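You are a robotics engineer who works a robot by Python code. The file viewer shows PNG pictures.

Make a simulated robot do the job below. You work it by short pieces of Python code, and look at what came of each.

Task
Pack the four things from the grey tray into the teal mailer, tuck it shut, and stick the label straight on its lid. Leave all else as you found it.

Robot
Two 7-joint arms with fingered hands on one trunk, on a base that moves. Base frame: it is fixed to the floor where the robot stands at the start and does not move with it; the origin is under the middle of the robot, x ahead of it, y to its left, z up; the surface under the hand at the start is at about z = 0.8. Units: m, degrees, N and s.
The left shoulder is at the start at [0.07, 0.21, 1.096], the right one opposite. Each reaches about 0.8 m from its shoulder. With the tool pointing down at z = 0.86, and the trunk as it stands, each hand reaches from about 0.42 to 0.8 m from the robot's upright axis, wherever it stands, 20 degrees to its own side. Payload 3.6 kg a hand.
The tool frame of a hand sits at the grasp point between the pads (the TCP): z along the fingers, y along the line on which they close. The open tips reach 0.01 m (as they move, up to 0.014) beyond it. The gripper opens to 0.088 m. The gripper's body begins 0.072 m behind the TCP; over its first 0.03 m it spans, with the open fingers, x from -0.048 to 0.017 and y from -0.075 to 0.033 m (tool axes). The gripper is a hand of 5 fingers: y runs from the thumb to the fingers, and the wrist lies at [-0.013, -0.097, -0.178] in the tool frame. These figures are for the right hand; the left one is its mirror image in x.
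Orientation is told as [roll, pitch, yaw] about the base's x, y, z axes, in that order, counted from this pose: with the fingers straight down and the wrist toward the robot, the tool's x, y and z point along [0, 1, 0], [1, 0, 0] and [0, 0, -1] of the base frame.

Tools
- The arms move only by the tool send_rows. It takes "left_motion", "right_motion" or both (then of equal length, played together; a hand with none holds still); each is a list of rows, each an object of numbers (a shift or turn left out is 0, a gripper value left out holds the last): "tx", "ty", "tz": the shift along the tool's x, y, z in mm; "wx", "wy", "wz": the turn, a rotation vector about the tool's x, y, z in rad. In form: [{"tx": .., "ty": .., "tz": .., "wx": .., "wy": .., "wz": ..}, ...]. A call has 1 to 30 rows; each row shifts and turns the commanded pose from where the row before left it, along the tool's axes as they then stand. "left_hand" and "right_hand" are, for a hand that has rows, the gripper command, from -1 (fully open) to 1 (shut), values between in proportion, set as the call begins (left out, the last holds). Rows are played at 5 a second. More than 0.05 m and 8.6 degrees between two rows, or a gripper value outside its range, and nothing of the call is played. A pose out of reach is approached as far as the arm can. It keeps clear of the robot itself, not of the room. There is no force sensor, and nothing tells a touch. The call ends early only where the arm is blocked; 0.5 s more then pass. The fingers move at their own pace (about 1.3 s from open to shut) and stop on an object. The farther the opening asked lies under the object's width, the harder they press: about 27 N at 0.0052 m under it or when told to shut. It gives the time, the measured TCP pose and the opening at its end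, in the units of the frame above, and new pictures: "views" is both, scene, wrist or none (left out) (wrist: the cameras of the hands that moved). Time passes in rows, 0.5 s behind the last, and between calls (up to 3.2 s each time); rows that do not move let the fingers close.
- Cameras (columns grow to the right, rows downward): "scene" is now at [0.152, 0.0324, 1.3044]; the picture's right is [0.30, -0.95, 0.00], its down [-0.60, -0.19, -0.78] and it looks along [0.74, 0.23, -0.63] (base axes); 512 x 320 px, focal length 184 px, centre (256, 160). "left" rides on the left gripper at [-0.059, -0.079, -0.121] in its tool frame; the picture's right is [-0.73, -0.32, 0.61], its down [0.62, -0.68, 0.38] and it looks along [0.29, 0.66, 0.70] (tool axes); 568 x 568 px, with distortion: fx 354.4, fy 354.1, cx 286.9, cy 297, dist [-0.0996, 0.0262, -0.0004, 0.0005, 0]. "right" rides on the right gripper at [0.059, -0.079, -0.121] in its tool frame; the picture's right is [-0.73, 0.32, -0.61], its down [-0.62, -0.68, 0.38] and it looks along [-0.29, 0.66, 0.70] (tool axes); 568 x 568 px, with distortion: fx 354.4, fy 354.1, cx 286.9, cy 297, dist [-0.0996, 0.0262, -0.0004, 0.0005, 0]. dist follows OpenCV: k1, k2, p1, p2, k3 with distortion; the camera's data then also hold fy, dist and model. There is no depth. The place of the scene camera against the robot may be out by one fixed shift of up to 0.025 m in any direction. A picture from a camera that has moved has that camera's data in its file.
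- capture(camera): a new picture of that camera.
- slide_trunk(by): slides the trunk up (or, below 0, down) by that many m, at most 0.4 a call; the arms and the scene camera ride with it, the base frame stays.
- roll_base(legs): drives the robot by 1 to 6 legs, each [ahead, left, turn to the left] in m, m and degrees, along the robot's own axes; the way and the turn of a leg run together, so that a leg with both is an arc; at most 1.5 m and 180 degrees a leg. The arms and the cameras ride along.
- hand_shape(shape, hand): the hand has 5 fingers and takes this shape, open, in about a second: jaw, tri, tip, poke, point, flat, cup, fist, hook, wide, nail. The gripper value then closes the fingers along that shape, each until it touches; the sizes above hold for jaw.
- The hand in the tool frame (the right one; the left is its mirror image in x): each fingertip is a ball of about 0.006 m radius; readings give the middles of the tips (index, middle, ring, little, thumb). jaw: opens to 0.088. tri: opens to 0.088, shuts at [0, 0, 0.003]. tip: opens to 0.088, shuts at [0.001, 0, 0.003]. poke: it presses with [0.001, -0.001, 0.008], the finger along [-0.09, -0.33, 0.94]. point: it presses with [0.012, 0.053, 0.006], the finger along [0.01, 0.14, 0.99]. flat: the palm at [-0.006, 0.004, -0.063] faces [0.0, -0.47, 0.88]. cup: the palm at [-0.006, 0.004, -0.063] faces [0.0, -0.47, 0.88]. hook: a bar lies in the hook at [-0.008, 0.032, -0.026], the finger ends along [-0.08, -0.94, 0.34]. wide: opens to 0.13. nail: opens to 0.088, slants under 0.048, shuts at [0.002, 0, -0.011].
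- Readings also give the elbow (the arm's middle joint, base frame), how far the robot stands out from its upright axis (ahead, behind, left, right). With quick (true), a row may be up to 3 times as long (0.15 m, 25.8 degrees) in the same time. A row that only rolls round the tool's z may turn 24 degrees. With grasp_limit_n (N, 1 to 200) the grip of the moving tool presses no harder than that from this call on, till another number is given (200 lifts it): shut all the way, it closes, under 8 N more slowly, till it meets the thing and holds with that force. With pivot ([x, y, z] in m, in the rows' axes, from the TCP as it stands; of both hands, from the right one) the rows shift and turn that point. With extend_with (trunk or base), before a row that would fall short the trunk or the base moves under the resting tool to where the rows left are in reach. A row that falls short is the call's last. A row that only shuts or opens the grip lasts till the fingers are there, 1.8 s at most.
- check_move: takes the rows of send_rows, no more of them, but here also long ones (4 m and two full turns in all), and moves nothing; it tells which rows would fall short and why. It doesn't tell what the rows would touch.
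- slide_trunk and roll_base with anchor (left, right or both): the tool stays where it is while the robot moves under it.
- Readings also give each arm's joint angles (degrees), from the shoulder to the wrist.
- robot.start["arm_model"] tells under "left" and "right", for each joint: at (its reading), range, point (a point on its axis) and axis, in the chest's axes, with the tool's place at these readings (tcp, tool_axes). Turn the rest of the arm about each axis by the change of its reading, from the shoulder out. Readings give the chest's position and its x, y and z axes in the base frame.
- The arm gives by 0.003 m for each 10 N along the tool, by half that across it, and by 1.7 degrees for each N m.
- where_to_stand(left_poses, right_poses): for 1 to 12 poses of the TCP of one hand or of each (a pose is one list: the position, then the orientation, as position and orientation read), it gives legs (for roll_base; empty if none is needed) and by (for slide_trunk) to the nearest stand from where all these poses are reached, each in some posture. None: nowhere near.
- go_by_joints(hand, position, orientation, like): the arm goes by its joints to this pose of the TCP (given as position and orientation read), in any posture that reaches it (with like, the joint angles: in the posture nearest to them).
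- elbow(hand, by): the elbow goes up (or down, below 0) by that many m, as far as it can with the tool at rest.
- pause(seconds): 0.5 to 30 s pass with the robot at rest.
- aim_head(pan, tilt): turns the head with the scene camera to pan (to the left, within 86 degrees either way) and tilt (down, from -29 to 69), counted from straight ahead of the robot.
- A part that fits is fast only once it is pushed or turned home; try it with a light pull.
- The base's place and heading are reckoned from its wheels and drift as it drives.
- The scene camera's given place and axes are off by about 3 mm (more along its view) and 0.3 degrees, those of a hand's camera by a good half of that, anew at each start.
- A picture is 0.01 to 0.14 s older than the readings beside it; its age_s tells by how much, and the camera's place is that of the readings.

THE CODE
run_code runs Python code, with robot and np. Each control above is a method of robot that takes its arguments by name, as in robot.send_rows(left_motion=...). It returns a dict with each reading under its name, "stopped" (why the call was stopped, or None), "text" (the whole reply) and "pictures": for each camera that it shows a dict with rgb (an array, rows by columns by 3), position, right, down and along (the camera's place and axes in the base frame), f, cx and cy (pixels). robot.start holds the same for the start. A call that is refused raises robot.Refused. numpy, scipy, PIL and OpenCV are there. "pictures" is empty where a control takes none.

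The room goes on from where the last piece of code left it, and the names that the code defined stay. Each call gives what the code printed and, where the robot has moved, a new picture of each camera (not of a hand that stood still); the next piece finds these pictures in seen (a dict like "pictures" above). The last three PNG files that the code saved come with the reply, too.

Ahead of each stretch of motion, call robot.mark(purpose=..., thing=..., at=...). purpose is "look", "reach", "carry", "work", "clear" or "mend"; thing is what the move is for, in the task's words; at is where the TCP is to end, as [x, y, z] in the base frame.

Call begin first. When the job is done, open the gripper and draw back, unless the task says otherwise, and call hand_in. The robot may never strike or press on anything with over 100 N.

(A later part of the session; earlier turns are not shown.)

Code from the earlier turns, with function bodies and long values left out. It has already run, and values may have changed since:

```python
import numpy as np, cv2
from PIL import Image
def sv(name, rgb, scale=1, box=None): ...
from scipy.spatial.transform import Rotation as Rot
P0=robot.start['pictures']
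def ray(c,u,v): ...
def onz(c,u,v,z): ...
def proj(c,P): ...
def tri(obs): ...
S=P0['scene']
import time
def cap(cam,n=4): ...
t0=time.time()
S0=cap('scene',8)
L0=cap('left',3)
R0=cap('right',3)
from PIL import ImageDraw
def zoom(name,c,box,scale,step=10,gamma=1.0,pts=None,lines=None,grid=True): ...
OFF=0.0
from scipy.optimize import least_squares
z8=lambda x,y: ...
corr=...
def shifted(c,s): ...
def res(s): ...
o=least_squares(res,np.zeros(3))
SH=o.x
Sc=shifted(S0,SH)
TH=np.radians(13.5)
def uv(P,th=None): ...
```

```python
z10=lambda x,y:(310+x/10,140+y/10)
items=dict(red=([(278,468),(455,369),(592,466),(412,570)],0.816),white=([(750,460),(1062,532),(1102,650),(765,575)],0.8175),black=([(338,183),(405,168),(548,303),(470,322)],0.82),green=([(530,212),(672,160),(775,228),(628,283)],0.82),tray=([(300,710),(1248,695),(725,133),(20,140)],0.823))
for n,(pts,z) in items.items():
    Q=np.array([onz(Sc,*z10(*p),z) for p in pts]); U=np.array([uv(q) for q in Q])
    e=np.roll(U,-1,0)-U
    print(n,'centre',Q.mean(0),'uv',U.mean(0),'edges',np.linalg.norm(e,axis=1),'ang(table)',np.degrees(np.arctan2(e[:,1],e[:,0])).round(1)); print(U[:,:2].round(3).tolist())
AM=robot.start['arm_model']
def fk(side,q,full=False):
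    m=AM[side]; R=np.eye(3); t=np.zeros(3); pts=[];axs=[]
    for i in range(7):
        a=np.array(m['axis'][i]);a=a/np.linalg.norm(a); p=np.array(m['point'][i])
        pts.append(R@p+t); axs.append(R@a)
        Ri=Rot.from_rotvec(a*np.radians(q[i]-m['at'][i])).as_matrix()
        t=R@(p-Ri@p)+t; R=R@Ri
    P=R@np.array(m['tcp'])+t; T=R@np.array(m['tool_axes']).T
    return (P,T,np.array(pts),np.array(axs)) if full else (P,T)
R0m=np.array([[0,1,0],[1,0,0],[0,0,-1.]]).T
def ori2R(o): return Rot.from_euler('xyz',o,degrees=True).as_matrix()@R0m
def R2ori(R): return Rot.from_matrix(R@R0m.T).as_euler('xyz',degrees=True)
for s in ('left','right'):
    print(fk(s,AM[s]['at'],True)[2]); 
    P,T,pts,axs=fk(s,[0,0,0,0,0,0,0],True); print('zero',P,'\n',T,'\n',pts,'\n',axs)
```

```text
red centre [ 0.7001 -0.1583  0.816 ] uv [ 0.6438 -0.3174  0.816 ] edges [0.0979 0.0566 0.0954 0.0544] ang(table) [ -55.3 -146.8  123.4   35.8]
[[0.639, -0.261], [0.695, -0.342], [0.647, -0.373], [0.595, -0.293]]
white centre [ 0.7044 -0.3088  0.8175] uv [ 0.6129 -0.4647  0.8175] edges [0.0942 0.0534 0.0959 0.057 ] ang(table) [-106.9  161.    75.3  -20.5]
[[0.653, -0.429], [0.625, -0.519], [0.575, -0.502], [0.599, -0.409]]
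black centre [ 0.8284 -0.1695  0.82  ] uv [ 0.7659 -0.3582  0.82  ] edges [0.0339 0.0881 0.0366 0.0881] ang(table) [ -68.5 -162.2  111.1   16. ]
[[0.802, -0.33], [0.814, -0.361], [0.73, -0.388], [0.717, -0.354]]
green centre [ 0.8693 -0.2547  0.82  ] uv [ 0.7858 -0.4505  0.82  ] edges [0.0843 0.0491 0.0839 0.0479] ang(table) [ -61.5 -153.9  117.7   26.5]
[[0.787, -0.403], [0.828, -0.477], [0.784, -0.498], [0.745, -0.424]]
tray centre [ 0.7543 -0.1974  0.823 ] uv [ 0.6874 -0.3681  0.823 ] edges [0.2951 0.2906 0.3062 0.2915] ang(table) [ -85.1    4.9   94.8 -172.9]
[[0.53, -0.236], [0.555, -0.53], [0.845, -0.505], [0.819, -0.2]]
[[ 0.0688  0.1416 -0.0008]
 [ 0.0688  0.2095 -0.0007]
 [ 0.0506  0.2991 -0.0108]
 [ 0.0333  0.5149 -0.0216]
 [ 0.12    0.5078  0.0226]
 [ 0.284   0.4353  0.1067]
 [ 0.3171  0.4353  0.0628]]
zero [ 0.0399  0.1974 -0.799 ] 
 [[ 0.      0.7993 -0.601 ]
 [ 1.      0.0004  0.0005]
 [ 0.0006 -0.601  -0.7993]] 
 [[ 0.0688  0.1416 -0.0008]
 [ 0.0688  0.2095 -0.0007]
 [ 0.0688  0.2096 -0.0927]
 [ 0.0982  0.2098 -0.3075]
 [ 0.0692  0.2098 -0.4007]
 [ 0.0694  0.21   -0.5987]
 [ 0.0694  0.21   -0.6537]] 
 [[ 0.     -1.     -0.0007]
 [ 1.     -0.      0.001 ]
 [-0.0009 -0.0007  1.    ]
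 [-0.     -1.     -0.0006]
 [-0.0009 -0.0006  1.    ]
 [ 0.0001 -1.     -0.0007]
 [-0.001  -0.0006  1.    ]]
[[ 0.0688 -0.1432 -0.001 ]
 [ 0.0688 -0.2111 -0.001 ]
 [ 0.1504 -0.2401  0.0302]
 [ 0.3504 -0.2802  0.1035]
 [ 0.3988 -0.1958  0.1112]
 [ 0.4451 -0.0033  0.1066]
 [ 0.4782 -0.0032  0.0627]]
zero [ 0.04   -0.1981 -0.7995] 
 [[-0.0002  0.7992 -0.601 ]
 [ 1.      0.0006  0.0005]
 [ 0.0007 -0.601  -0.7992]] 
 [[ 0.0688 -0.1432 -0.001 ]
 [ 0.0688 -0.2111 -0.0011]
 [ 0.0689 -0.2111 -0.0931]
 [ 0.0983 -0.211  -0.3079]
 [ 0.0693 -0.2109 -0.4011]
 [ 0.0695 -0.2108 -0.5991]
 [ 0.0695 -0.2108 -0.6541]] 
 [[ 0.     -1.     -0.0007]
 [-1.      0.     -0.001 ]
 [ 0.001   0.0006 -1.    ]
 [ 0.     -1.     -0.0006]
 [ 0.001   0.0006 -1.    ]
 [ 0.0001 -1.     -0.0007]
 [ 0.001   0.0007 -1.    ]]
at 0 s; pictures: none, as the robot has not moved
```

```python
def Rz(a): a=np.radians(a); return np.array([[np.cos(a),-np.sin(a),0],[np.sin(a),np.cos(a),0],[0,0,1]])
def Ry(a): a=np.radians(a); return np.array([[np.cos(a),0,np.sin(a)],[0,1,0],[-np.sin(a),0,np.cos(a)]])
def Rx(a): a=np.radians(a); return np.array([[1,0,0],[0,np.cos(a),-np.sin(a)],[0,np.sin(a),np.cos(a)]])
ARM={}
for s in ('left','right'):
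    P,T,pts,axs=fk(s,[0]*7,True)
    ARM[s]=dict(S=pts[1],E=pts[3]-pts[1],W=pts[5]-pts[1],T0=T,wt=T.T@(pts[5]-P),rng=np.array(AM[s]['range']))
    print(ARM[s]['wt'])
Q4=np.linspace(11.5,144,400)
def ik_all(side,P,T,n=72):
    """P,T in chest frame. returns arrays q, elbow, margin"""
    A=ARM[side]; W=P+T@A['wt']-A['S']; d=np.linalg.norm(W)
    if 'tab' not in A: A['tab']=np.array([np.linalg.norm(A['E']+Ry(-a)@(A['W']-A['E'])) for a in Q4])
    if d>A['tab'][0] or d<A['tab'][-1]: return np.zeros((0,7)),np.zeros((0,3)),np.zeros(0)
    q4=np.interp(d,A['tab'][::-1],Q4[::-1]); w=A['E']+Ry(-q4)@(A['W']-A['E'])
    nn=W/d; ax=np.cross(w/d,nn); R0_=Rot.from_rotvec(ax/(np.linalg.norm(ax)+1e-12)*np.arctan2(np.linalg.norm(ax),w@nn/d))
    Rs=Rot.from_rotvec(np.linspace(0,2*np.pi,n,endpoint=False)[:,None]*nn)*R0_
    el=Rs.apply(A['E'])+A['S']
    e=Rs.as_euler('YXZ',degrees=True)
    Rw=(Rs*Rot.from_matrix(Ry(-q4))).inv()*Rot.from_matrix(T@A['T0'].T)
    f=Rw.as_euler('ZYZ',degrees=True)
    wr=lambda a:(a+180)%360-180
    sg=-1 if side=='right' else 1
    out=[];els=[]
    for e_ in (e,np.stack([wr(e[:,0]+180),wr(180-e[:,1]),wr(e[:,2]+180)],1)):
        for f_ in (f,np.stack([wr(f[:,0]+180),-f[:,1],wr(f[:,2]+180)],1)):
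            out.append(np.stack([-e_[:,0],sg*e_[:,1],sg*e_[:,2],np.full(n,q4),sg*f_[:,0],-f_[:,1],f_[:,2]],1)); els.append(el)
    q=np.concatenate(out); el=np.concatenate(els)
    m=np.minimum(q-A['rng'][:,0],A['rng'][:,1]-q).min(1)
    k=m>=0
    return q[k],el[k],m[k]
for s in ('left','right'):
    P,T=fk(s,np.array(AM[s]['at'])*0.98); q,el,m=ik_all(s,P,T,360); i=np.argmin(np.abs(q-np.array(AM[s]['at'])*0.98).sum(1)); print(q[i].round(1),np.array(AM[s]['at'])*0.98)
def toolR(yaw,pitch=0,roll=0): return Rz(yaw)@Ry(pitch)@Rx(roll)@R0m
poses=dict(red=([0.644,-0.317,0.817],34),white=([0.613,-0.465,0.817],-16),green=([0.786,-0.45,0.817],28),black=([0.766,-0.358,0.817],107),blackB=([0.766,-0.358,0.817],-73),p1=([0.537,0.117,0.817],90),p2=([0.537,0.04,0.817],90),p1up=([0.53,0.117,0.93],90),p0=([0.53,0.117,0.817],0),p0b=([0.53,0.017,0.817],0))
def inchest(st,P,T):
    u0,v0,h,z=st; R=Rz(h); return R.T@(np.array(P)-[u0,v0,z]),R.T@T
def best(side,st,P,T,br=None):
    q,el,m=ik_all(side,*inchest(st,P,T))
    if len(q)==0: return None
    elw=el@Rz(st[2]).T+[st[0],st[1],st[3]]
    ok=(elw[:,1]>-0.54)&(elw[:,2]>0.95)&(np.abs(el[:,1])>0.16)
    if br: ok&=(np.sign(q[:,5])==br)
    if not ok.any(): return None
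    i=np.argmax(np.where(ok,m,-1)); return q[i],elw[i],m[i]
for st in [(0.12,-0.1,0,1.1),(0.12,-0.1,0,1.2),(0.15,-0.1,0,1.2),(0.15,-0.15,0,1.25),(0.15,-0.05,-13.5,1.2),(0.17,-0.1,0,1.25),(0.17,-0.05,0,1.2)]:
    print(st)
    for n,(P,y) in poses.items():
        b=best('right',st,P,toolR(y),1)
        print('  ',n,None if b is None else (b[0].round(0).tolist(),b[1].round(2).tolist(),round(b[2])))
```

```text
[ 0.0127 -0.0968 -0.1778]
[-0.0126 -0.0969 -0.1779]
[-60.1  75.3  86.3 122.1  84.2 -79.   21.3] [-59.6624  75.3326  85.9852 122.0982  84.1232 -79.1742  21.3052]
[ 109.2   18.   -94.6   94.2 -104.    78.9   98. ] [ 108.682    17.9634  -94.1878   94.2074 -104.4386   79.1644  -98.0294]
(0.12, -0.1, 0, 1.1)
   red ([-59.0, 137.0, 25.0, 107.0, -114.0, 11.0, 134.0], [0.4, -0.51, 1.2], 7)
   white ([-45.0, 134.0, 3.0, 115.0, -146.0, 30.0, 65.0], [0.36, -0.53, 1.23], 13)
   green ([91.0, 44.0, -117.0, 52.0, -50.0, 37.0, -143.0], [0.43, -0.5, 1.09], 29)
   black None
   blackB ([99.0, 17.0, -135.0, 59.0, -95.0, 74.0, 62.0], [0.49, -0.38, 1.13], 7)
   p1 ([65.0, -4.0, -80.0, 78.0, -109.0, 60.0, -167.0], [0.47, -0.26, 0.98], 5)
   p2 ([107.0, -1.0, -130.0, 93.0, -49.0, 15.0, -152.0], [0.49, -0.28, 1.17], 17)
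   p1up ([104.0, -4.0, -104.0, 84.0, -69.0, 41.0, -171.0], [0.49, -0.26, 1.16], 1)
   p0 None
   p0b None
(0.12, -0.1, 0, 1.2)
   red ([87.0, 52.0, -125.0, 97.0, -125.0, 19.0, 142.0], [0.4, -0.54, 1.17], 22)
   white ([5.0, 48.0, -14.0, 105.0, -156.0, 65.0, 139.0], [0.24, -0.53, 0.99], 8)
   green ([75.0, 35.0, -113.0, 33.0, -37.0, 35.0, -125.0], [0.44, -0.46, 1.12], 31)
   black None
   blackB ([84.0, 12.0, -134.0, 44.0, -98.0, 67.0, 62.0], [0.49, -0.35, 1.15], 13)
   p1 None
   p2 ([44.0, 6.0, -68.0, 83.0, -121.0, 63.0, -152.0], [0.41, -0.31, 0.99], 18)
   p1up ([67.0, -4.0, -79.0, 81.0, -109.0, 61.0, -169.0], [0.47, -0.26, 1.08], 3)
   p0 None
   p0b None
(0.15, -0.1, 0, 1.2)
   red ([98.0, 50.0, -141.0, 104.0, -150.0, 16.0, 111.0], [0.43, -0.53, 1.2], 6)
   white ([-3.0, 48.0, -9.0, 111.0, -157.0, 66.0, 138.0], [0.24, -0.54, 0.99], 7)
   green ([78.0, 44.0, -114.0, 52.0, -47.0, 28.0, -136.0], [0.45, -0.5, 1.14], 33)
   black None
   blackB ([88.0, 17.0, -136.0, 60.0, -102.0, 68.0, 53.0], [0.52, -0.38, 1.17], 11)
   p1 None
   p2 ([38.0, 6.0, -66.0, 90.0, -128.0, 66.0, -155.0], [0.42, -0.32, 0.97], 15)
   p1up None
   p0 None
   p0b None
(0.15, -0.15, 0, 1.25)
   red ([8.0, 17.0, -12.0, 99.0, -149.0, 68.0, -159.0], [0.29, -0.44, 0.96], 13)
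   white None
   green ([73.0, 37.0, -115.0, 49.0, -47.0, 21.0, -138.0], [0.46, -0.52, 1.16], 32)
   black None
   blackB ([78.0, 7.0, -131.0, 45.0, -104.0, 69.0, 54.0], [0.52, -0.38, 1.17], 12)
   p1 None
   p2 ([38.0, -3.0, -70.0, 73.0, -129.0, 58.0, -151.0], [0.41, -0.32, 1.02], 20)
   p1up None
   p0 None
   p0b None
(0.15, -0.05, -13.5, 1.2)
   red ([28.0, 28.0, -30.0, 90.0, -130.0, 66.0, -158.0], [0.28, -0.43, 0.96], 14)
   white ([44.0, 57.0, -66.0, 96.0, -145.0, 51.0, 127.0], [0.25, -0.54, 1.07], 19)
   green None
   black None
   blackB ([79.0, -3.0, -132.0, 28.0, -98.0, 65.0, 75.0], [0.46, -0.31, 1.12], 15)
   p1 None
   p2 ([51.0, 2.0, -81.0, 84.0, -112.0, 58.0, -150.0], [0.41, -0.31, 1.01], 22)
   p1up None
   p0 None
   p0b None
(0.17, -0.1, 0, 1.25)
   red ([3.0, 25.0, -10.0, 101.0, -141.0, 65.0, -158.0], [0.28, -0.44, 0.97], 14)
   white ([89.0, -12.0, 142.0, 107.0, 161.0, 53.0, -55.0], [0.54, -0.27, 1.22], 3)
   green ([68.0, 44.0, -105.0, 50.0, -50.0, 25.0, -132.0], [0.46, -0.5, 1.15], 40)
   black None
   blackB ([81.0, 18.0, -131.0, 58.0, -110.0, 68.0, 49.0], [0.53, -0.38, 1.18], 13)
   p1 None
   p2 ([33.0, 6.0, -67.0, 87.0, -131.0, 61.0, -152.0], [0.41, -0.32, 1.0], 20)
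   p1up None
   p0 None
   p0b None
(0.17, -0.05, 0, 1.2)
   red ([88.0, 64.0, -127.0, 106.0, -128.0, 18.0, 147.0], [0.39, -0.53, 1.18], 20)
   white ([-10.0, 64.0, -10.0, 109.0, -149.0, 54.0, 131.0], [0.24, -0.53, 1.06], 15)
   green ([73.0, 50.0, -104.0, 50.0, -49.0, 33.0, -129.0], [0.45, -0.48, 1.13], 43)
   black None
   blackB ([88.0, 27.0, -131.0, 68.0, -111.0, 70.0, 52.0], [0.52, -0.38, 1.17], 11)
   p1 ([37.0, 2.0, -67.0, 89.0, -132.0, 67.0, -158.0], [0.43, -0.25, 0.96], 14)
   p2 ([36.0, 16.0, -66.0, 101.0, -126.0, 67.0, -157.0], [0.43, -0.32, 0.96], 14)
   p1up ([103.0, -0.0, -119.0, 101.0, -91.0, 23.0, 166.0], [0.54, -0.23, 1.25], 6)
   p0 None
   p0b None
at 0 s; pictures: none, as the robot has not moved
```

```python
def ik_all(side,P,T,n=72):
    A=ARM[side]; W=P+T@A['wt']-A['S']; d=np.linalg.norm(W)
    if 'tab' not in A: A['tab']=np.array([np.linalg.norm(A['E']+Ry(-a)@(A['W']-A['E'])) for a in Q4])
    if d>A['tab'][0] or d<A['tab'][-1]: return np.zeros((0,7)),np.zeros((0,3)),np.zeros(0)
    q4=np.interp(d,A['tab'][::-1],Q4[::-1]); w=A['E']+Ry(-q4)@(A['W']-A['E'])
    nn=W/d; ax=np.cross(w/d,nn); R0_=Rot.from_rotvec(ax/(np.linalg.norm(ax)+1e-12)*np.arctan2(np.linalg.norm(ax),w@nn/d))
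    Rs=Rot.from_rotvec(np.linspace(0,2*np.pi,n,endpoint=False)[:,None]*nn)*R0_
    el=Rs.apply(A['E'])+A['S']
    e=Rs.as_euler('YXZ',degrees=True)
    Rw=(Rs*Rot.from_matrix(Ry(-q4))).inv()*Rot.from_matrix(T@A['T0'].T)
    f=Rw.as_euler('ZYZ',degrees=True)
    wr=lambda a:(a+180)%360-180
    sg=-1 if side=='right' else 1
    out=[];els=[]
    for e_ in (e,np.stack([wr(e[:,0]+180),wr(180-e[:,1]),wr(e[:,2]+180)],1)):
        for f_ in (f,np.stack([wr(f[:,0]+180),-f[:,1],wr(f[:,2]+180)],1)):
            out.append(np.stack([-e_[:,0],sg*e_[:,1],sg*e_[:,2],np.full(n,q4),sg*f_[:,0],-f_[:,1],sg*f_[:,2]],1)); els.append(el)
    q=np.concatenate(out); el=np.concatenate(els)
    m=np.minimum(q-A['rng'][:,0],A['rng'][:,1]-q).min(1)
    k=m>=0
    return q[k],el[k],m[k]
def best(side,st,P,T,br=None):
    q,el,m=ik_all(side,*inchest(st,P,T))
    if len(q)==0: return None
    elw=el@Rz(st[2]).T+[st[0],st[1],st[3]]
    ok=(elw[:,1]>-0.54)&(elw[:,2]>0.95)&(np.abs(el[:,1])>0.14)&(q[:,1]<90)
    if br: ok&=(np.sign(q[:,5])==br)
    if not ok.any(): return None
    i=np.argmax(np.where(ok,m,-1)); return q[i],elw[i],m[i]
import itertools
resu=[]
for st in itertools.product([0.08,0.12,0.16],[-0.1,-0.05,0,0.05],[-27,-13.5,0],[1.1,1.17,1.24]):
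    row={}
    for n,(P,y) in poses.items():
        b=best('right',st,P,toolR(y),-1); row[n]=-1 if b is None else round(b[2])
    sc=min(row['red'],row['white'],row['green'],max(row['black'],row['blackB']),row['p1'],row['p2'],row['p1up'])
    resu.append((sc,st,row))
resu.sort(key=lambda r:-r[0])
for r in resu[:14]: print(r)
st=resu[0][1]
for n,(P,y) in poses.items():
    b=best('right',st,P,toolR(y),-1)
    print('  ',n,None if b is None else (b[0].round(0).tolist(),b[1].round(2).tolist(),round(b[2])))
```

```text
(15, (0.16, -0.05, 0, 1.24), {'red': 46, 'white': 35, 'green': 31, 'black': -1, 'blackB': 15, 'p1': 28, 'p2': 41, 'p1up': 30, 'p0': -1, 'p0b': 6})
(14, (0.12, -0.05, 0, 1.17), {'red': 46, 'white': 26, 'green': 19, 'black': -1, 'blackB': 14, 'p1': 28, 'p2': 41, 'p1up': 30, 'p0': -1, 'p0b': 14})
(13, (0.16, -0.1, 0, 1.24), {'red': 37, 'white': 21, 'green': 46, 'black': -1, 'blackB': 13, 'p1': 18, 'p2': 33, 'p1up': 21, 'p0': -1, 'p0b': -1})
(12, (0.16, 0, 0, 1.17), {'red': 41, 'white': 40, 'green': 33, 'black': -1, 'blackB': 12, 'p1': 38, 'p2': 35, 'p1up': 35, 'p0': -1, 'p0b': 10})
(11, (0.12, -0.1, 0, 1.17), {'red': 29, 'white': 11, 'green': 39, 'black': -1, 'blackB': 11, 'p1': 18, 'p2': 33, 'p1up': 20, 'p0': -1, 'p0b': 4})
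(11, (0.16, -0.05, 0, 1.17), {'red': 37, 'white': 23, 'green': 42, 'black': -1, 'blackB': 11, 'p1': 30, 'p2': 41, 'p1up': 30, 'p0': -1, 'p0b': 6})
(11, (0.16, 0.05, 0, 1.1), {'red': 42, 'white': 32, 'green': 19, 'black': -1, 'blackB': 11, 'p1': 32, 'p2': 25, 'p1up': 27, 'p0': 11, 'p0b': 9})
(10, (0.16, 0, 0, 1.1), {'red': 35, 'white': 31, 'green': 34, 'black': -1, 'blackB': 10, 'p1': 39, 'p2': 29, 'p1up': 34, 'p0': -1, 'p0b': 14})
(9, (0.12, -0.05, 0, 1.1), {'red': 40, 'white': 14, 'green': 35, 'black': -1, 'blackB': 9, 'p1': 29, 'p2': 41, 'p1up': 30, 'p0': -1, 'p0b': 16})
(9, (0.16, -0.1, 0, 1.17), {'red': 21, 'white': 9, 'green': 46, 'black': -1, 'blackB': 10, 'p1': 20, 'p2': 34, 'p1up': 21, 'p0': -1, 'p0b': -1})
(8, (0.08, -0.1, 0, 1.1), {'red': 22, 'white': 8, 'green': 16, 'black': -1, 'blackB': 9, 'p1': 17, 'p2': 32, 'p1up': 19, 'p0': -1, 'p0b': 11})
(8, (0.16, -0.05, 0, 1.1), {'red': 27, 'white': 14, 'green': 39, 'black': -1, 'blackB': 8, 'p1': 30, 'p2': 35, 'p1up': 30, 'p0': -1, 'p0b': 11})
(3, (0.12, -0.1, 0, 1.1), {'red': 3, 'white': 8, 'green': 40, 'black': -1, 'blackB': 7, 'p1': 20, 'p2': 34, 'p1up': 21, 'p0': -1, 'p0b': 3})
(-1, (0.08, -0.1, -27, 1.1), {'red': 34, 'white': 29, 'green': -1, 'black': -1, 'blackB': -1, 'p1': -1, 'p2': -1, 'p1up': -1, 'p0': -1, 'p0b': -1})
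   red ([56.0, 63.0, -92.0, 98.0, 59.0, -24.0, 14.0], [0.36, -0.52, 1.15], 46)
   white ([0.0, 65.0, -26.0, 102.0, 27.0, -46.0, 56.0], [0.26, -0.53, 1.1], 35)
   green ([63.0, 41.0, -91.0, 33.0, 131.0, -38.0, -61.0], [0.45, -0.44, 1.13], 31)
   black None
   blackB ([81.0, 23.0, -129.0, 57.0, 69.0, -66.0, 125.0], [0.51, -0.36, 1.17], 15)
   p1 ([53.0, 5.0, -91.0, 81.0, 63.0, -45.0, -14.0], [0.48, -0.26, 1.05], 28)
   p2 ([59.0, 18.0, -98.0, 94.0, 66.0, -40.0, -13.0], [0.48, -0.33, 1.08], 41)
   p1up ([73.0, 7.0, -96.0, 97.0, 71.0, -47.0, 2.0], [0.52, -0.27, 1.15], 30)
   p0 None
   p0b ([84.0, -9.0, -134.0, 104.0, 38.0, -75.0, 137.0], [0.53, -0.19, 1.19], 6)
at 0 s; pictures: none, as the robot has not moved
```

```python
robot.mark(purpose="look",thing="grey tray and teal mailer",at=[0.5443,0.0111,1.0262])
r=robot.aim_head(pan=-3,tilt=57)
print(r['text'])
S1=cap('scene',4)
zoom('s0.png',S1,(0,0,512,320),3,step=50,gamma=0.6)
print(S1['position'],S1['along'],S1['right'])
```

```text
t: 1.2
left_position: [0.384, 0.4244, 1.0266]
left_orientation: [-0.1, 0.2, 0.0]
left_width: 0.0879
left_shape: jaw
left_fingertips: [[-0.0051, 0.0494, 0.0021], [0.009, 0.05, 0.0031], [0.0228, 0.0499, 0.0003], [0.0357, 0.0476, -0.0153], [0.0005, -0.0499, 0.0008]]
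left_joint angles: [-60.9, 76.9, 87.7, 124.4, 85.9, -80.8, 21.6]
left_elbow: [0.0356, 0.5165, 1.0754]
right_position: [0.5444, 0.0115, 1.0266]
right_orientation: [-0.1, 0.0, 0.0]
right_width: 0.0876
right_shape: jaw
right_fingertips: [[0.0049, 0.0484, 0.0017], [-0.0086, 0.0504, 0.0037], [-0.0229, 0.0498, 0.0004], [-0.0365, 0.0485, -0.0155], [-0.0005, -0.0501, 0.0004]]
right_joint angles: [110.9, 18.2, -96.1, 95.9, -106.5, 80.8, -100.1]
right_elbow: [0.3505, -0.2769, 1.2009]
trunk travel left (down, up): [-0.632, 0.308]
robot x, y, heading: [-0.0009, -0.0025, -0.2]
stands out: [0.608, 0.267, 0.577, 0.337]
chest position: [0.0005, 0.0001, 1.0977]
chest axes: [[1.0, 0.0, -0.0011], [0.0, 1.0, -0.0007], [0.0011, 0.0007, 1.0]]
head pan, tilt: [-2.9, 56.9]
[ 0.135  -0.0032  1.2741] [ 0.5445 -0.0279 -0.8383] [-0.0499 -0.9988  0.0008]
at 1 s; pictures: scene, s0.png
```

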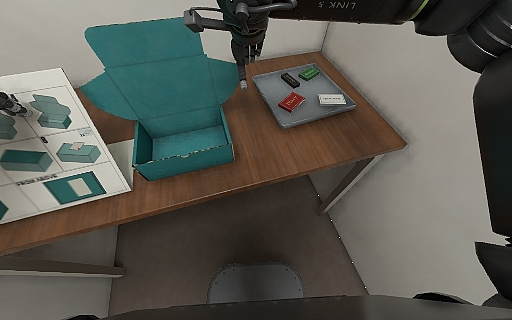

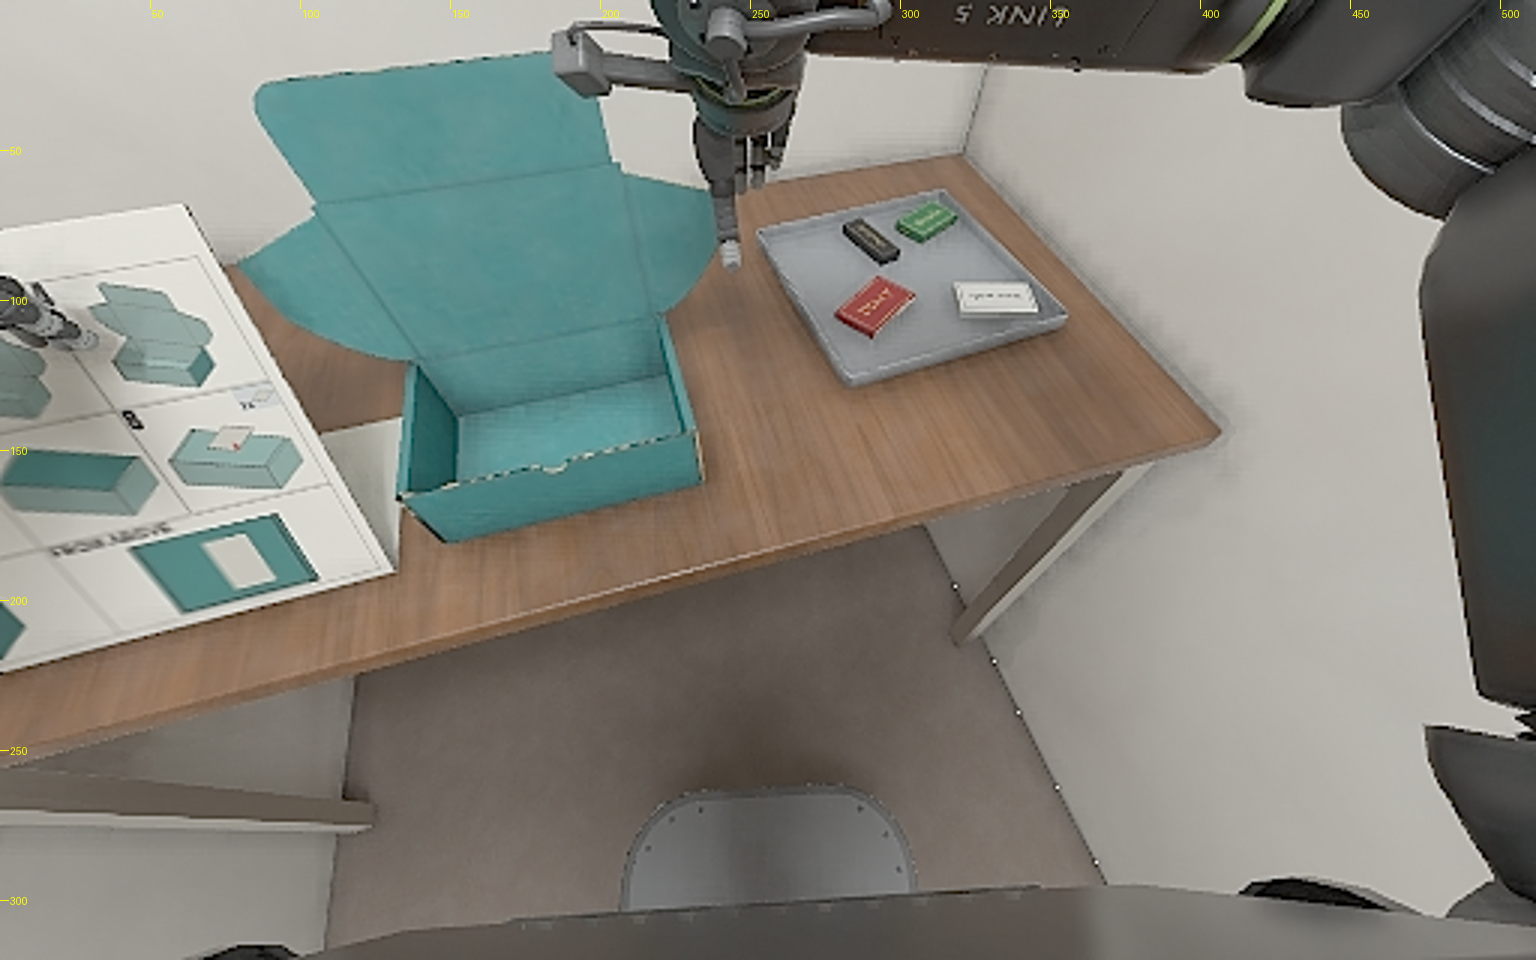

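```python
zoom('s0.png',S1,(70,10,250,190),6.5,gamma=0.7)
zoom('s1.png',S1,(245,55,365,135),10,gamma=0.8)
zoom('s2.png',R0,(0,0,300,568),2.3,step=50,gamma=0.7)
```

```text
at 1 s; pictures: s0.png, s1.png, s2.png
```

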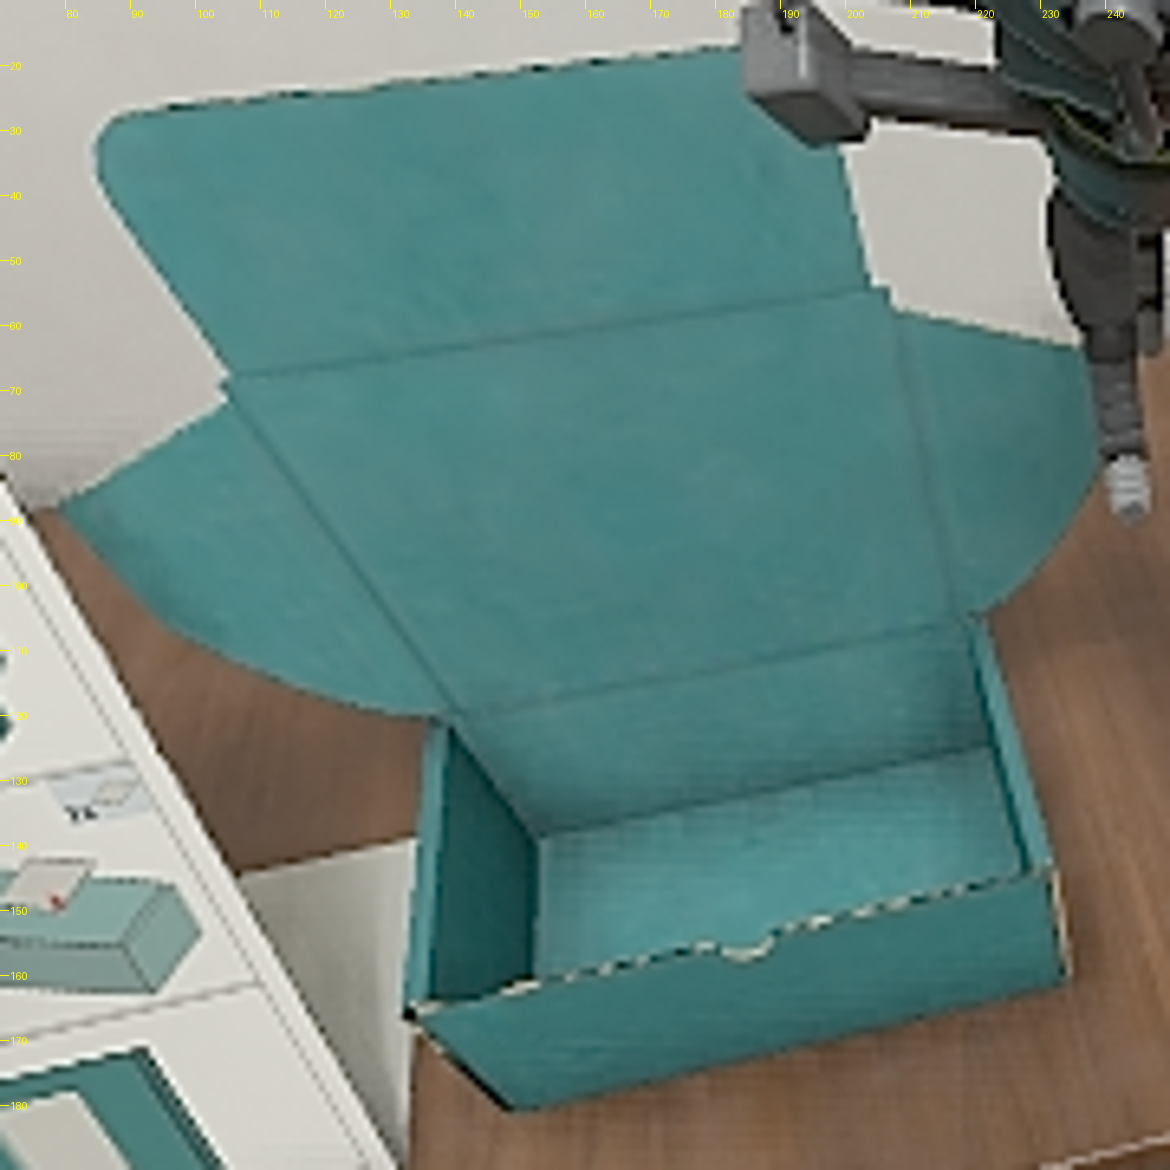

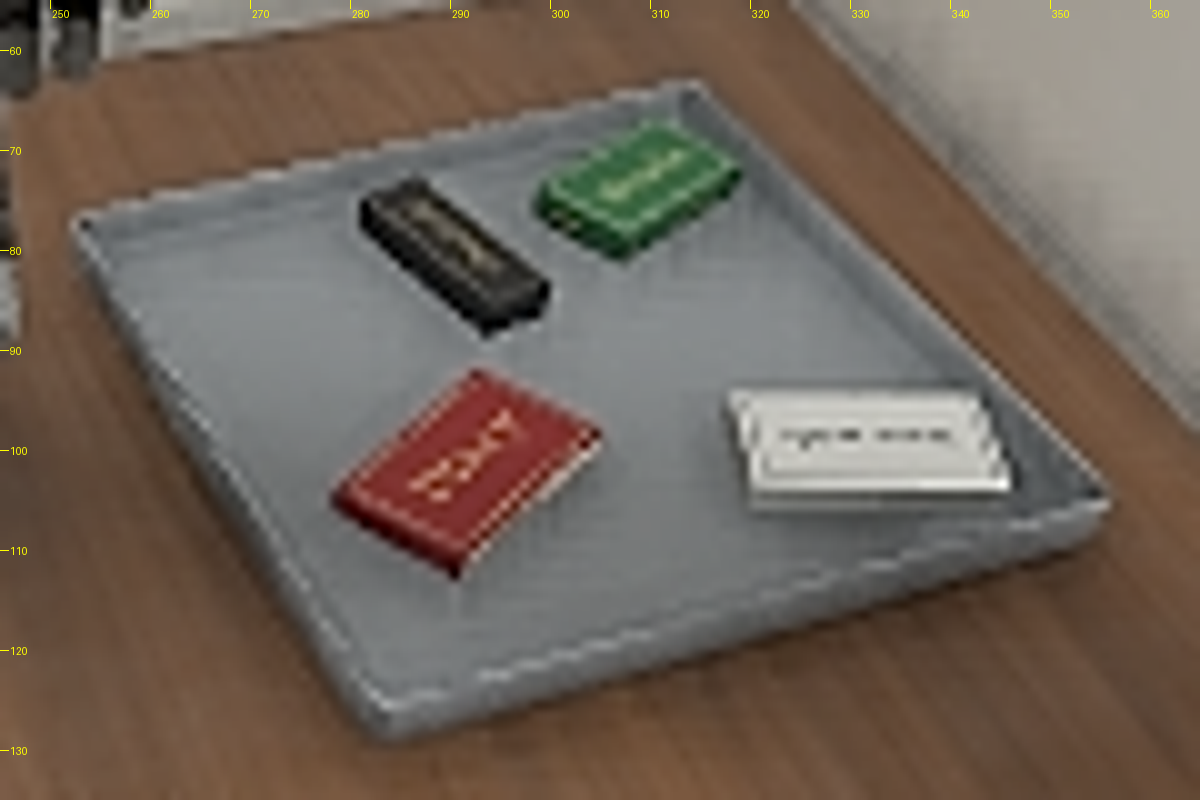

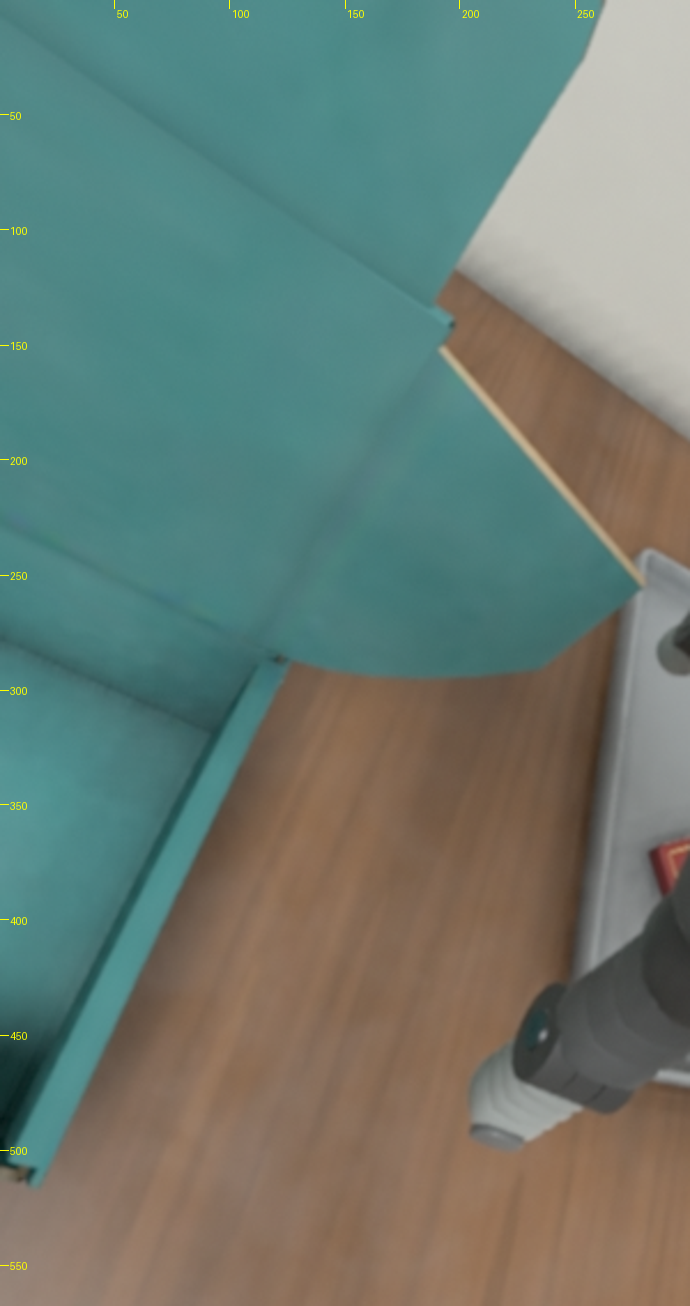

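```python
def T2W(p): return Rz(13.5)@np.asarray(p,float)
def W2T(p): return Rz(-13.5)@np.asarray(p,float)
B=dict(u=0.532,v=0.067,yaw=0.,z0=0.8,D=0.158,Lo=0.247,Li=0.228,H=0.085,Hh=0.085,al=90.,Ls=0.152,Ll=0.224,Lw=0.22,st=0.125,wt=0.07,sk=0.075,wL=5.,wR=5.,Lf=0.075,fl=0.,Lfw=0.215)
def boxpts(B):
    D,Lo,Li,H=B['D'],B['Lo'],B['Li'],B['H']; a=np.radians(B['al'])
    ds=np.array([-np.cos(a),0,np.sin(a)]); dn=np.array([-np.sin(a),0,-np.cos(a)]); db=np.array([0,1.,0]); h=np.array([D/2,0,B['Hh']])
    p={}
    f=np.radians(B['fl']); df=ds*np.cos(f)+dn*np.sin(f)
    for S_,sg in (('L',1),('R',-1)):
        p['TF'+S_]=[-D/2,sg*Lo/2,H];p['TB'+S_]=[D/2,sg*Lo/2,H];p['BF'+S_]=[-D/2,sg*Lo/2,0];p['BB'+S_]=[D/2,sg*Lo/2,0]
        p['IF'+S_]=[-D/2,sg*Li/2,H];p['IB'+S_]=[D/2,sg*Li/2,H];p['fl'+S_]=[D/2-0.001,sg*Li/2,0.002];p['ff'+S_]=[-D/2+0.003,sg*Li/2,0.002]
        p['lid'+S_]=h+ds*B['Ls']+sg*db*B['Ll']/2; p['hin'+S_]=h+sg*db*B['Lw']/2
        p['root'+S_]=h+ds*(B['Ls']-0.007)+sg*db*B['Lw']/2
        w=np.radians(B['w'+S_]); dw=sg*db*np.cos(w)+dn*np.sin(w)
        p['tip'+S_]=p['hin'+S_]+ds*B['st']+dw*B['wt']; p['knee'+S_]=p['hin'+S_]+ds*B['sk']+dw*B['wt']
        p['m1'+S_]=p['hin'+S_]+ds*B['sk']*0.55+dw*B['wt']*0.72; p['m2'+S_]=p['hin'+S_]+ds*B['sk']*0.22+dw*B['wt']*0.36
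        p['fr'+S_]=h+ds*B['Ls']+sg*db*B['Lfw']/2; p['ft'+S_]=p['fr'+S_]+df*B['Lf']
    p['notch']=[-D/2,0,H]
    R=Rz(B['yaw']); o=np.array([B['u'],B['v'],B['z0']])
    return {k:T2W(o+R@np.array(v,float)) for k,v in p.items()}
EDG=[['TFL','TFR','TBR','TBL','TFL'],['TFL','BFL','BFR','TFR'],['IFL','IBL'],['IFR','IBR'],['flL','flR'],['hinL','lidL','lidR','hinR'],['rootL','tipL','kneeL','m1L','m2L','hinL'],['rootR','tipR','kneeR','m1R','m2R','hinR'],['frL','ftL','ftR','frR']]
def polylines(c,polys):
    out=[]
    for pl in polys:
        Q=np.concatenate([np.linspace(pl[i],pl[i+1],12) for i in range(len(pl)-1)])
        d=Q-c['position']; ok=(d@c['along'])/np.linalg.norm(d,axis=1)>0.5
        px=proj(c,Q)
        for i in range(len(Q)-1):
            if ok[i] and ok[i+1]: out.append([px[i],px[i+1]])
    return out
def boxlines(c,B):
    p=boxpts(B); return polylines(c,[[p[k] for k in e] for e in EDG])
z65=lambda x,y:(70+x/6.5,10+y/6.5)
z23=lambda x,y:(x/2.3-.5,y/2.3-.5)
h2=lambda x,y:(x/2-.5,y/2-.5)
OBS=[('S0',dict(lidL=z8(258,291),lidR=z8(902,313),tipL=z8(79,358),tipR=z8(1097,403),TBR=z8(897,645),TFR=z8(915,982),flR=z8(857,780),flL=z8(343,756),TBL=z8(295,615),TFL=z8(165,935),BFL=z8(215,1072),BFR=z8(888,1117),notch=z8(537,958),kneeL=z8(108,478),kneeR=z8(1078,520))),
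('S1',dict(lidL=z65(220,382),lidR=z65(887,287),tipL=z65(60,507),kneeL=z65(160,620),TBL=z65(427,724),TBR=z65(985,617),TFL=z65(403,1015),TFR=z65(1054,868),BFL=z65(510,1112),BFR=z65(1070,980),flL=z65(540,838),flR=z65(993,745),notch=z65(745,940),frL=z65(230,378),frR=z65(872,288))),
('R0',dict(lidR=z23(453,321),tipR=z23(643,585),kneeR=z23(540,669),TBR=z23(289,662),TFR=z23(40,1189),flR=z23(211,733),frR=z23(437,303),rootR=z23(441,347))),
('L0',dict(lidL=h2(630,105),TBL=h2(797,402),BFL=h2(1133,645),rootL=h2(638,125)))]
CAMS=dict(S0=S0,S1=S1,R0=R0,L0=L0)
keys=['u','v','yaw','D','Lo','Li','H','Hh','al','Ls','Ll','Lw','st','wt','sk','wL','wR','Lf','fl','Lfw','z0']
def res(x):
    b=dict(B); b.update(zip(keys,x[:len(keys)])); sh=x[len(keys):]; p=boxpts(b); r=[]
    for cn,ob in OBS:
        c=CAMS[cn]; wgt=0.6
        if cn[0]=='S': c=shifted(c,sh); wgt=1
        for k,px in ob.items(): r+=list(wgt*(proj(c,p[k])[0]-px))
    for cn,pxs in (('S0',[z8(300,82),z8(840,97)]),('S1',[z65(150,110),z65(720,48)])):
        c=shifted(CAMS[cn],sh); a,b_=proj(c,[p['ftL'],p['ftR']]); n=np.array([-(b_-a)[1],(b_-a)[0]]);n/=np.linalg.norm(n)
        for px in pxs: r.append((np.array(px)-a)@n)
    c=shifted(S0,sh)
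    r+=list(proj(c,[0.4943,0.0111,1.0255])[0]-z8(1133,600)); r+=list(proj(c,[0.334,0.424,1.0255])[0]-np.array([309/3,536/3]))
    r+=list(proj(shifted(S1,sh),[0.4943,0.0111,1.0255])[0]-z65(1128,500))
    r+=[(b['Hh']-b['H'])/0.002,(b['z0']-0.8)/0.005,b['fl']/5,(b['Ls']-(b['D']-0.004))/0.004]
    return np.array(r)
o=least_squares(res,[B[k] for k in keys]+list(SH),loss='soft_l1',x_scale=[1 if abs(B[k])>2 or k in('yaw','fl') else 0.003 for k in keys]+[.003]*3)
B.update(zip(keys,o.x[:len(keys)])); SH=o.x[len(keys):]; print({k:round(v,4) for k,v in B.items()},SH); print(res(o.x).round(1))
zoom('s0.png',S1,(70,10,250,190),6,gamma=0.7,lines=boxlines(shifted(S1,SH),B))
zoom('s1.png',R0,(0,0,568,568),2,step=50,gamma=0.7,lines=boxlines(R0,B))
zoom('s2.png',L0,(0,0,568,568),2,step=50,gamma=0.6,lines=boxlines(L0,B))
```

```text
{'u': np.float64(0.5313), 'v': np.float64(0.067), 'yaw': np.float64(-0.2264), 'z0': np.float64(0.8044), 'D': np.float64(0.1569), 'Lo': np.float64(0.2471), 'Li': np.float64(0.2271), 'H': np.float64(0.0831), 'Hh': np.float64(0.0832), 'al': np.float64(90.6652), 'Ls': np.float64(0.1533), 'Ll': np.float64(0.2233), 'Lw': np.float64(0.2251), 'st': np.float64(0.1221), 'wt': np.float64(0.0703), 'sk': np.float64(0.0709), 'wL': np.float64(2.3837), 'wR': np.float64(3.0443), 'Lf': np.float64(0.0752), 'fl': np.float64(0.1861), 'Lfw': np.float64(0.2148)} [ 0.0164  0.0064 -0.0055]
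[-0.1 -0.4 -0.1 -0.2 -0.2  0.4  0.1 -0.  -0.1 -0.1  0.  -0.1 -0.  -0.1
  0.5 -0.5  0.1  0.  -0.2  0.  -0.1  0.   0.6  0.  -0.4  0.   0.5 -0.4
 -0.5 -0.2 -0.4 -0.2 -0.5 -0.3 -0.6 -0.3  0.6  0.4  0.4 -0.3 -0.2  0.
 -0.1 -0.1 -0.1  0.2  0.3  0.3  0.4  0.1 -0.1 -0.2 -0.6 -0.1 -0.6 -0.2
  0.2  0.1  0.1 -0.2  0.4 -0.7 -0.1  0.4  0.2 -0.3  0.2  0.6 -0.4 -0.5
  0.2  0.5 -0.3  0.6  0.6 -0.5  0.8  0.6  0.  -0.2 -0.1  0.7  1.4  0.3
  0.1  0.1 -0.2  0.1  0.   0.6  0.5  1.5  0.6  0.5  0.1  0.9  0.   0.1]
at 1 s; pictures: s0.png, s1.png, s2.png
```

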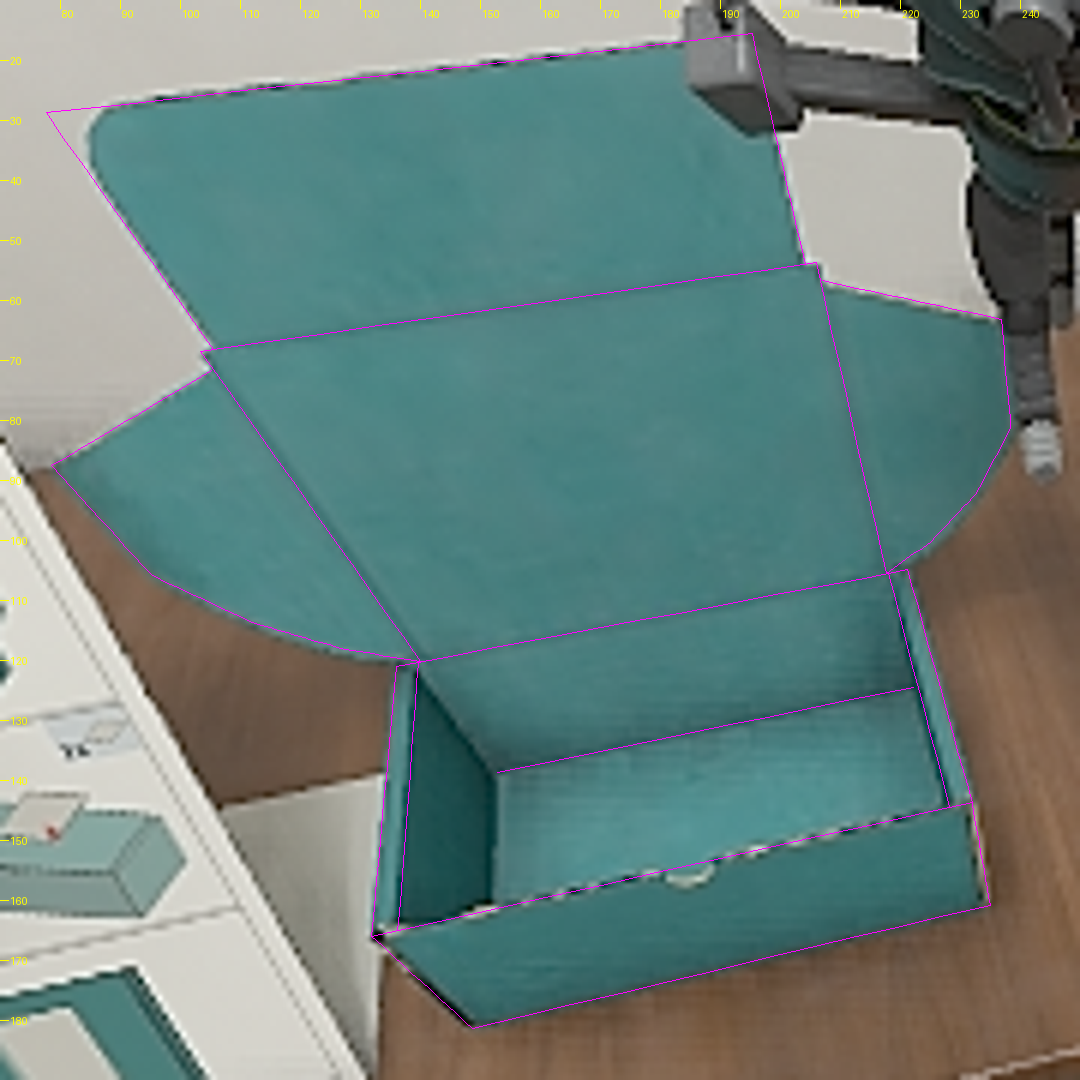

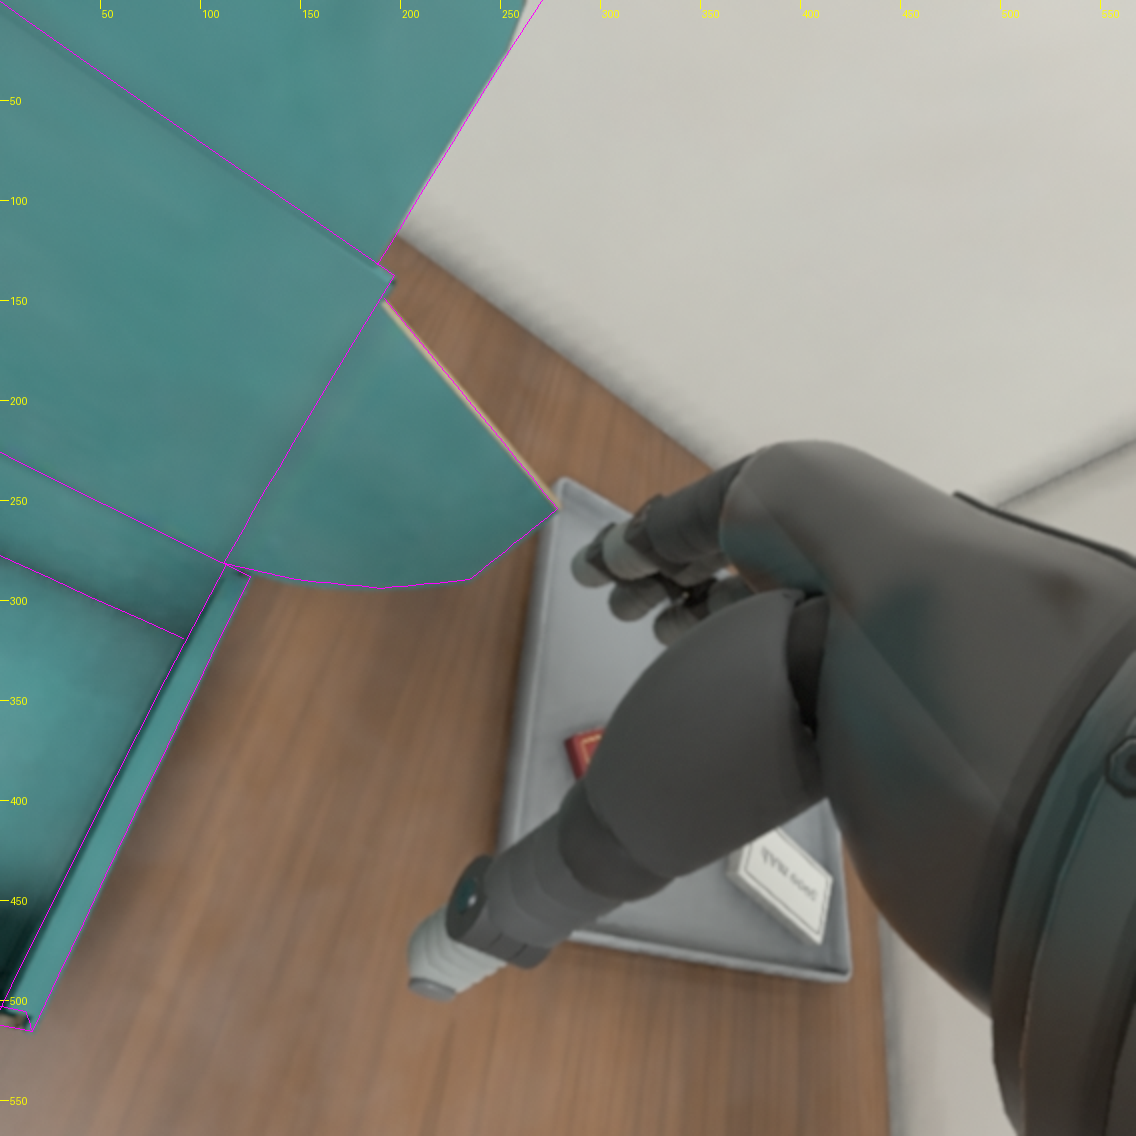

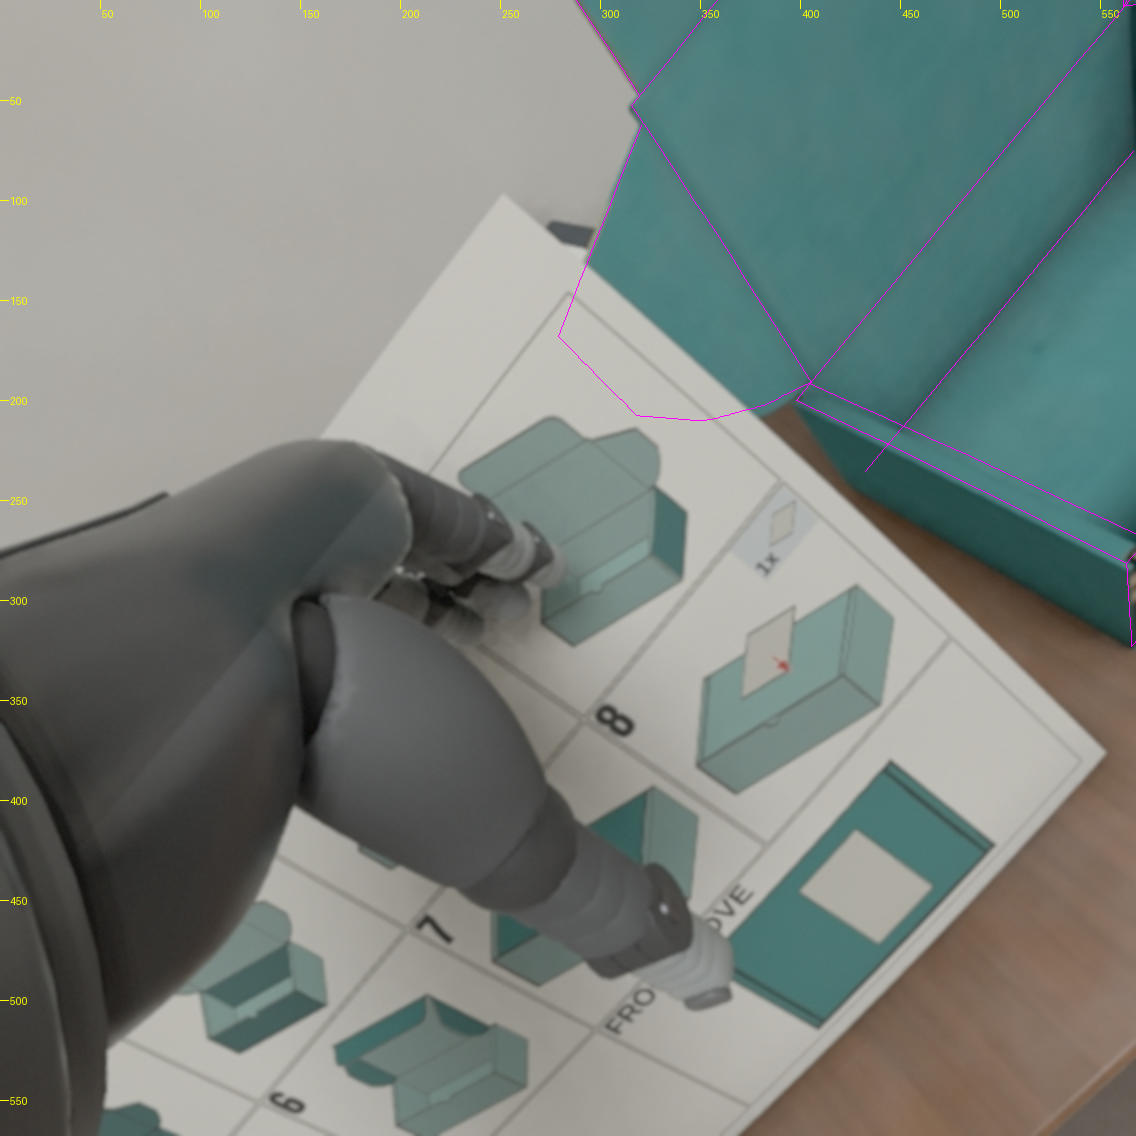

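```python
Sc=shifted(S0,SH); S1c=shifted(S1,SH)
TR,_=tri([(Sc,*z8(52,257)),(L0,*h2(503,193)),(S1c,187/3,205/3)]); BR,_=tri([(Sc,*z8(82,1107)),(L0,*h2(1106,752)),(S1c,393/3,572/3)])
BL=onz(Sc,120/3,681/3,BR[2]); print(W2T(TR),W2T(BR),W2T(BL))
def rect(c,O,ex,ey,w,h,ppm=2500):
    xs,ys=np.meshgrid(np.arange(int(w*ppm))/ppm,np.arange(int(h*ppm))/ppm)
    Q=O+xs.reshape(-1,1)*ex+ys.reshape(-1,1)*ey
    px=proj(c,Q).reshape(xs.shape+(2,)).astype(np.float32)
    if 'dist' not in c: px-=0.5
    return cv2.remap(np.asarray(c['rgb'],np.float32),px[...,0],px[...,1],cv2.INTER_CUBIC)
ex=(BR-BL)/np.linalg.norm(BR-BL); ey=(BR-TR); ey-=ex*(ey@ex); hh=np.linalg.norm(ey); ey/=hh
im=rect(L0,TR-ex*0.44,ex,ey,0.45,hh,3000); sv('s0.png',np.clip(im/255,0,1)**0.7*255)
im=rect(Sc,TR-ex*0.44,ex,ey,0.45,hh,3000); sv('s1.png',np.clip(im,0,255))
SHEET=dict(TR=W2T(TR),BR=W2T(BR),BL=W2T(BL))
```

```text
[0.588  0.2347 1.0649] [0.4346 0.233  0.8086] [0.4265 0.6493 0.8086]
at 1 s; pictures: s0.png, s1.png
```

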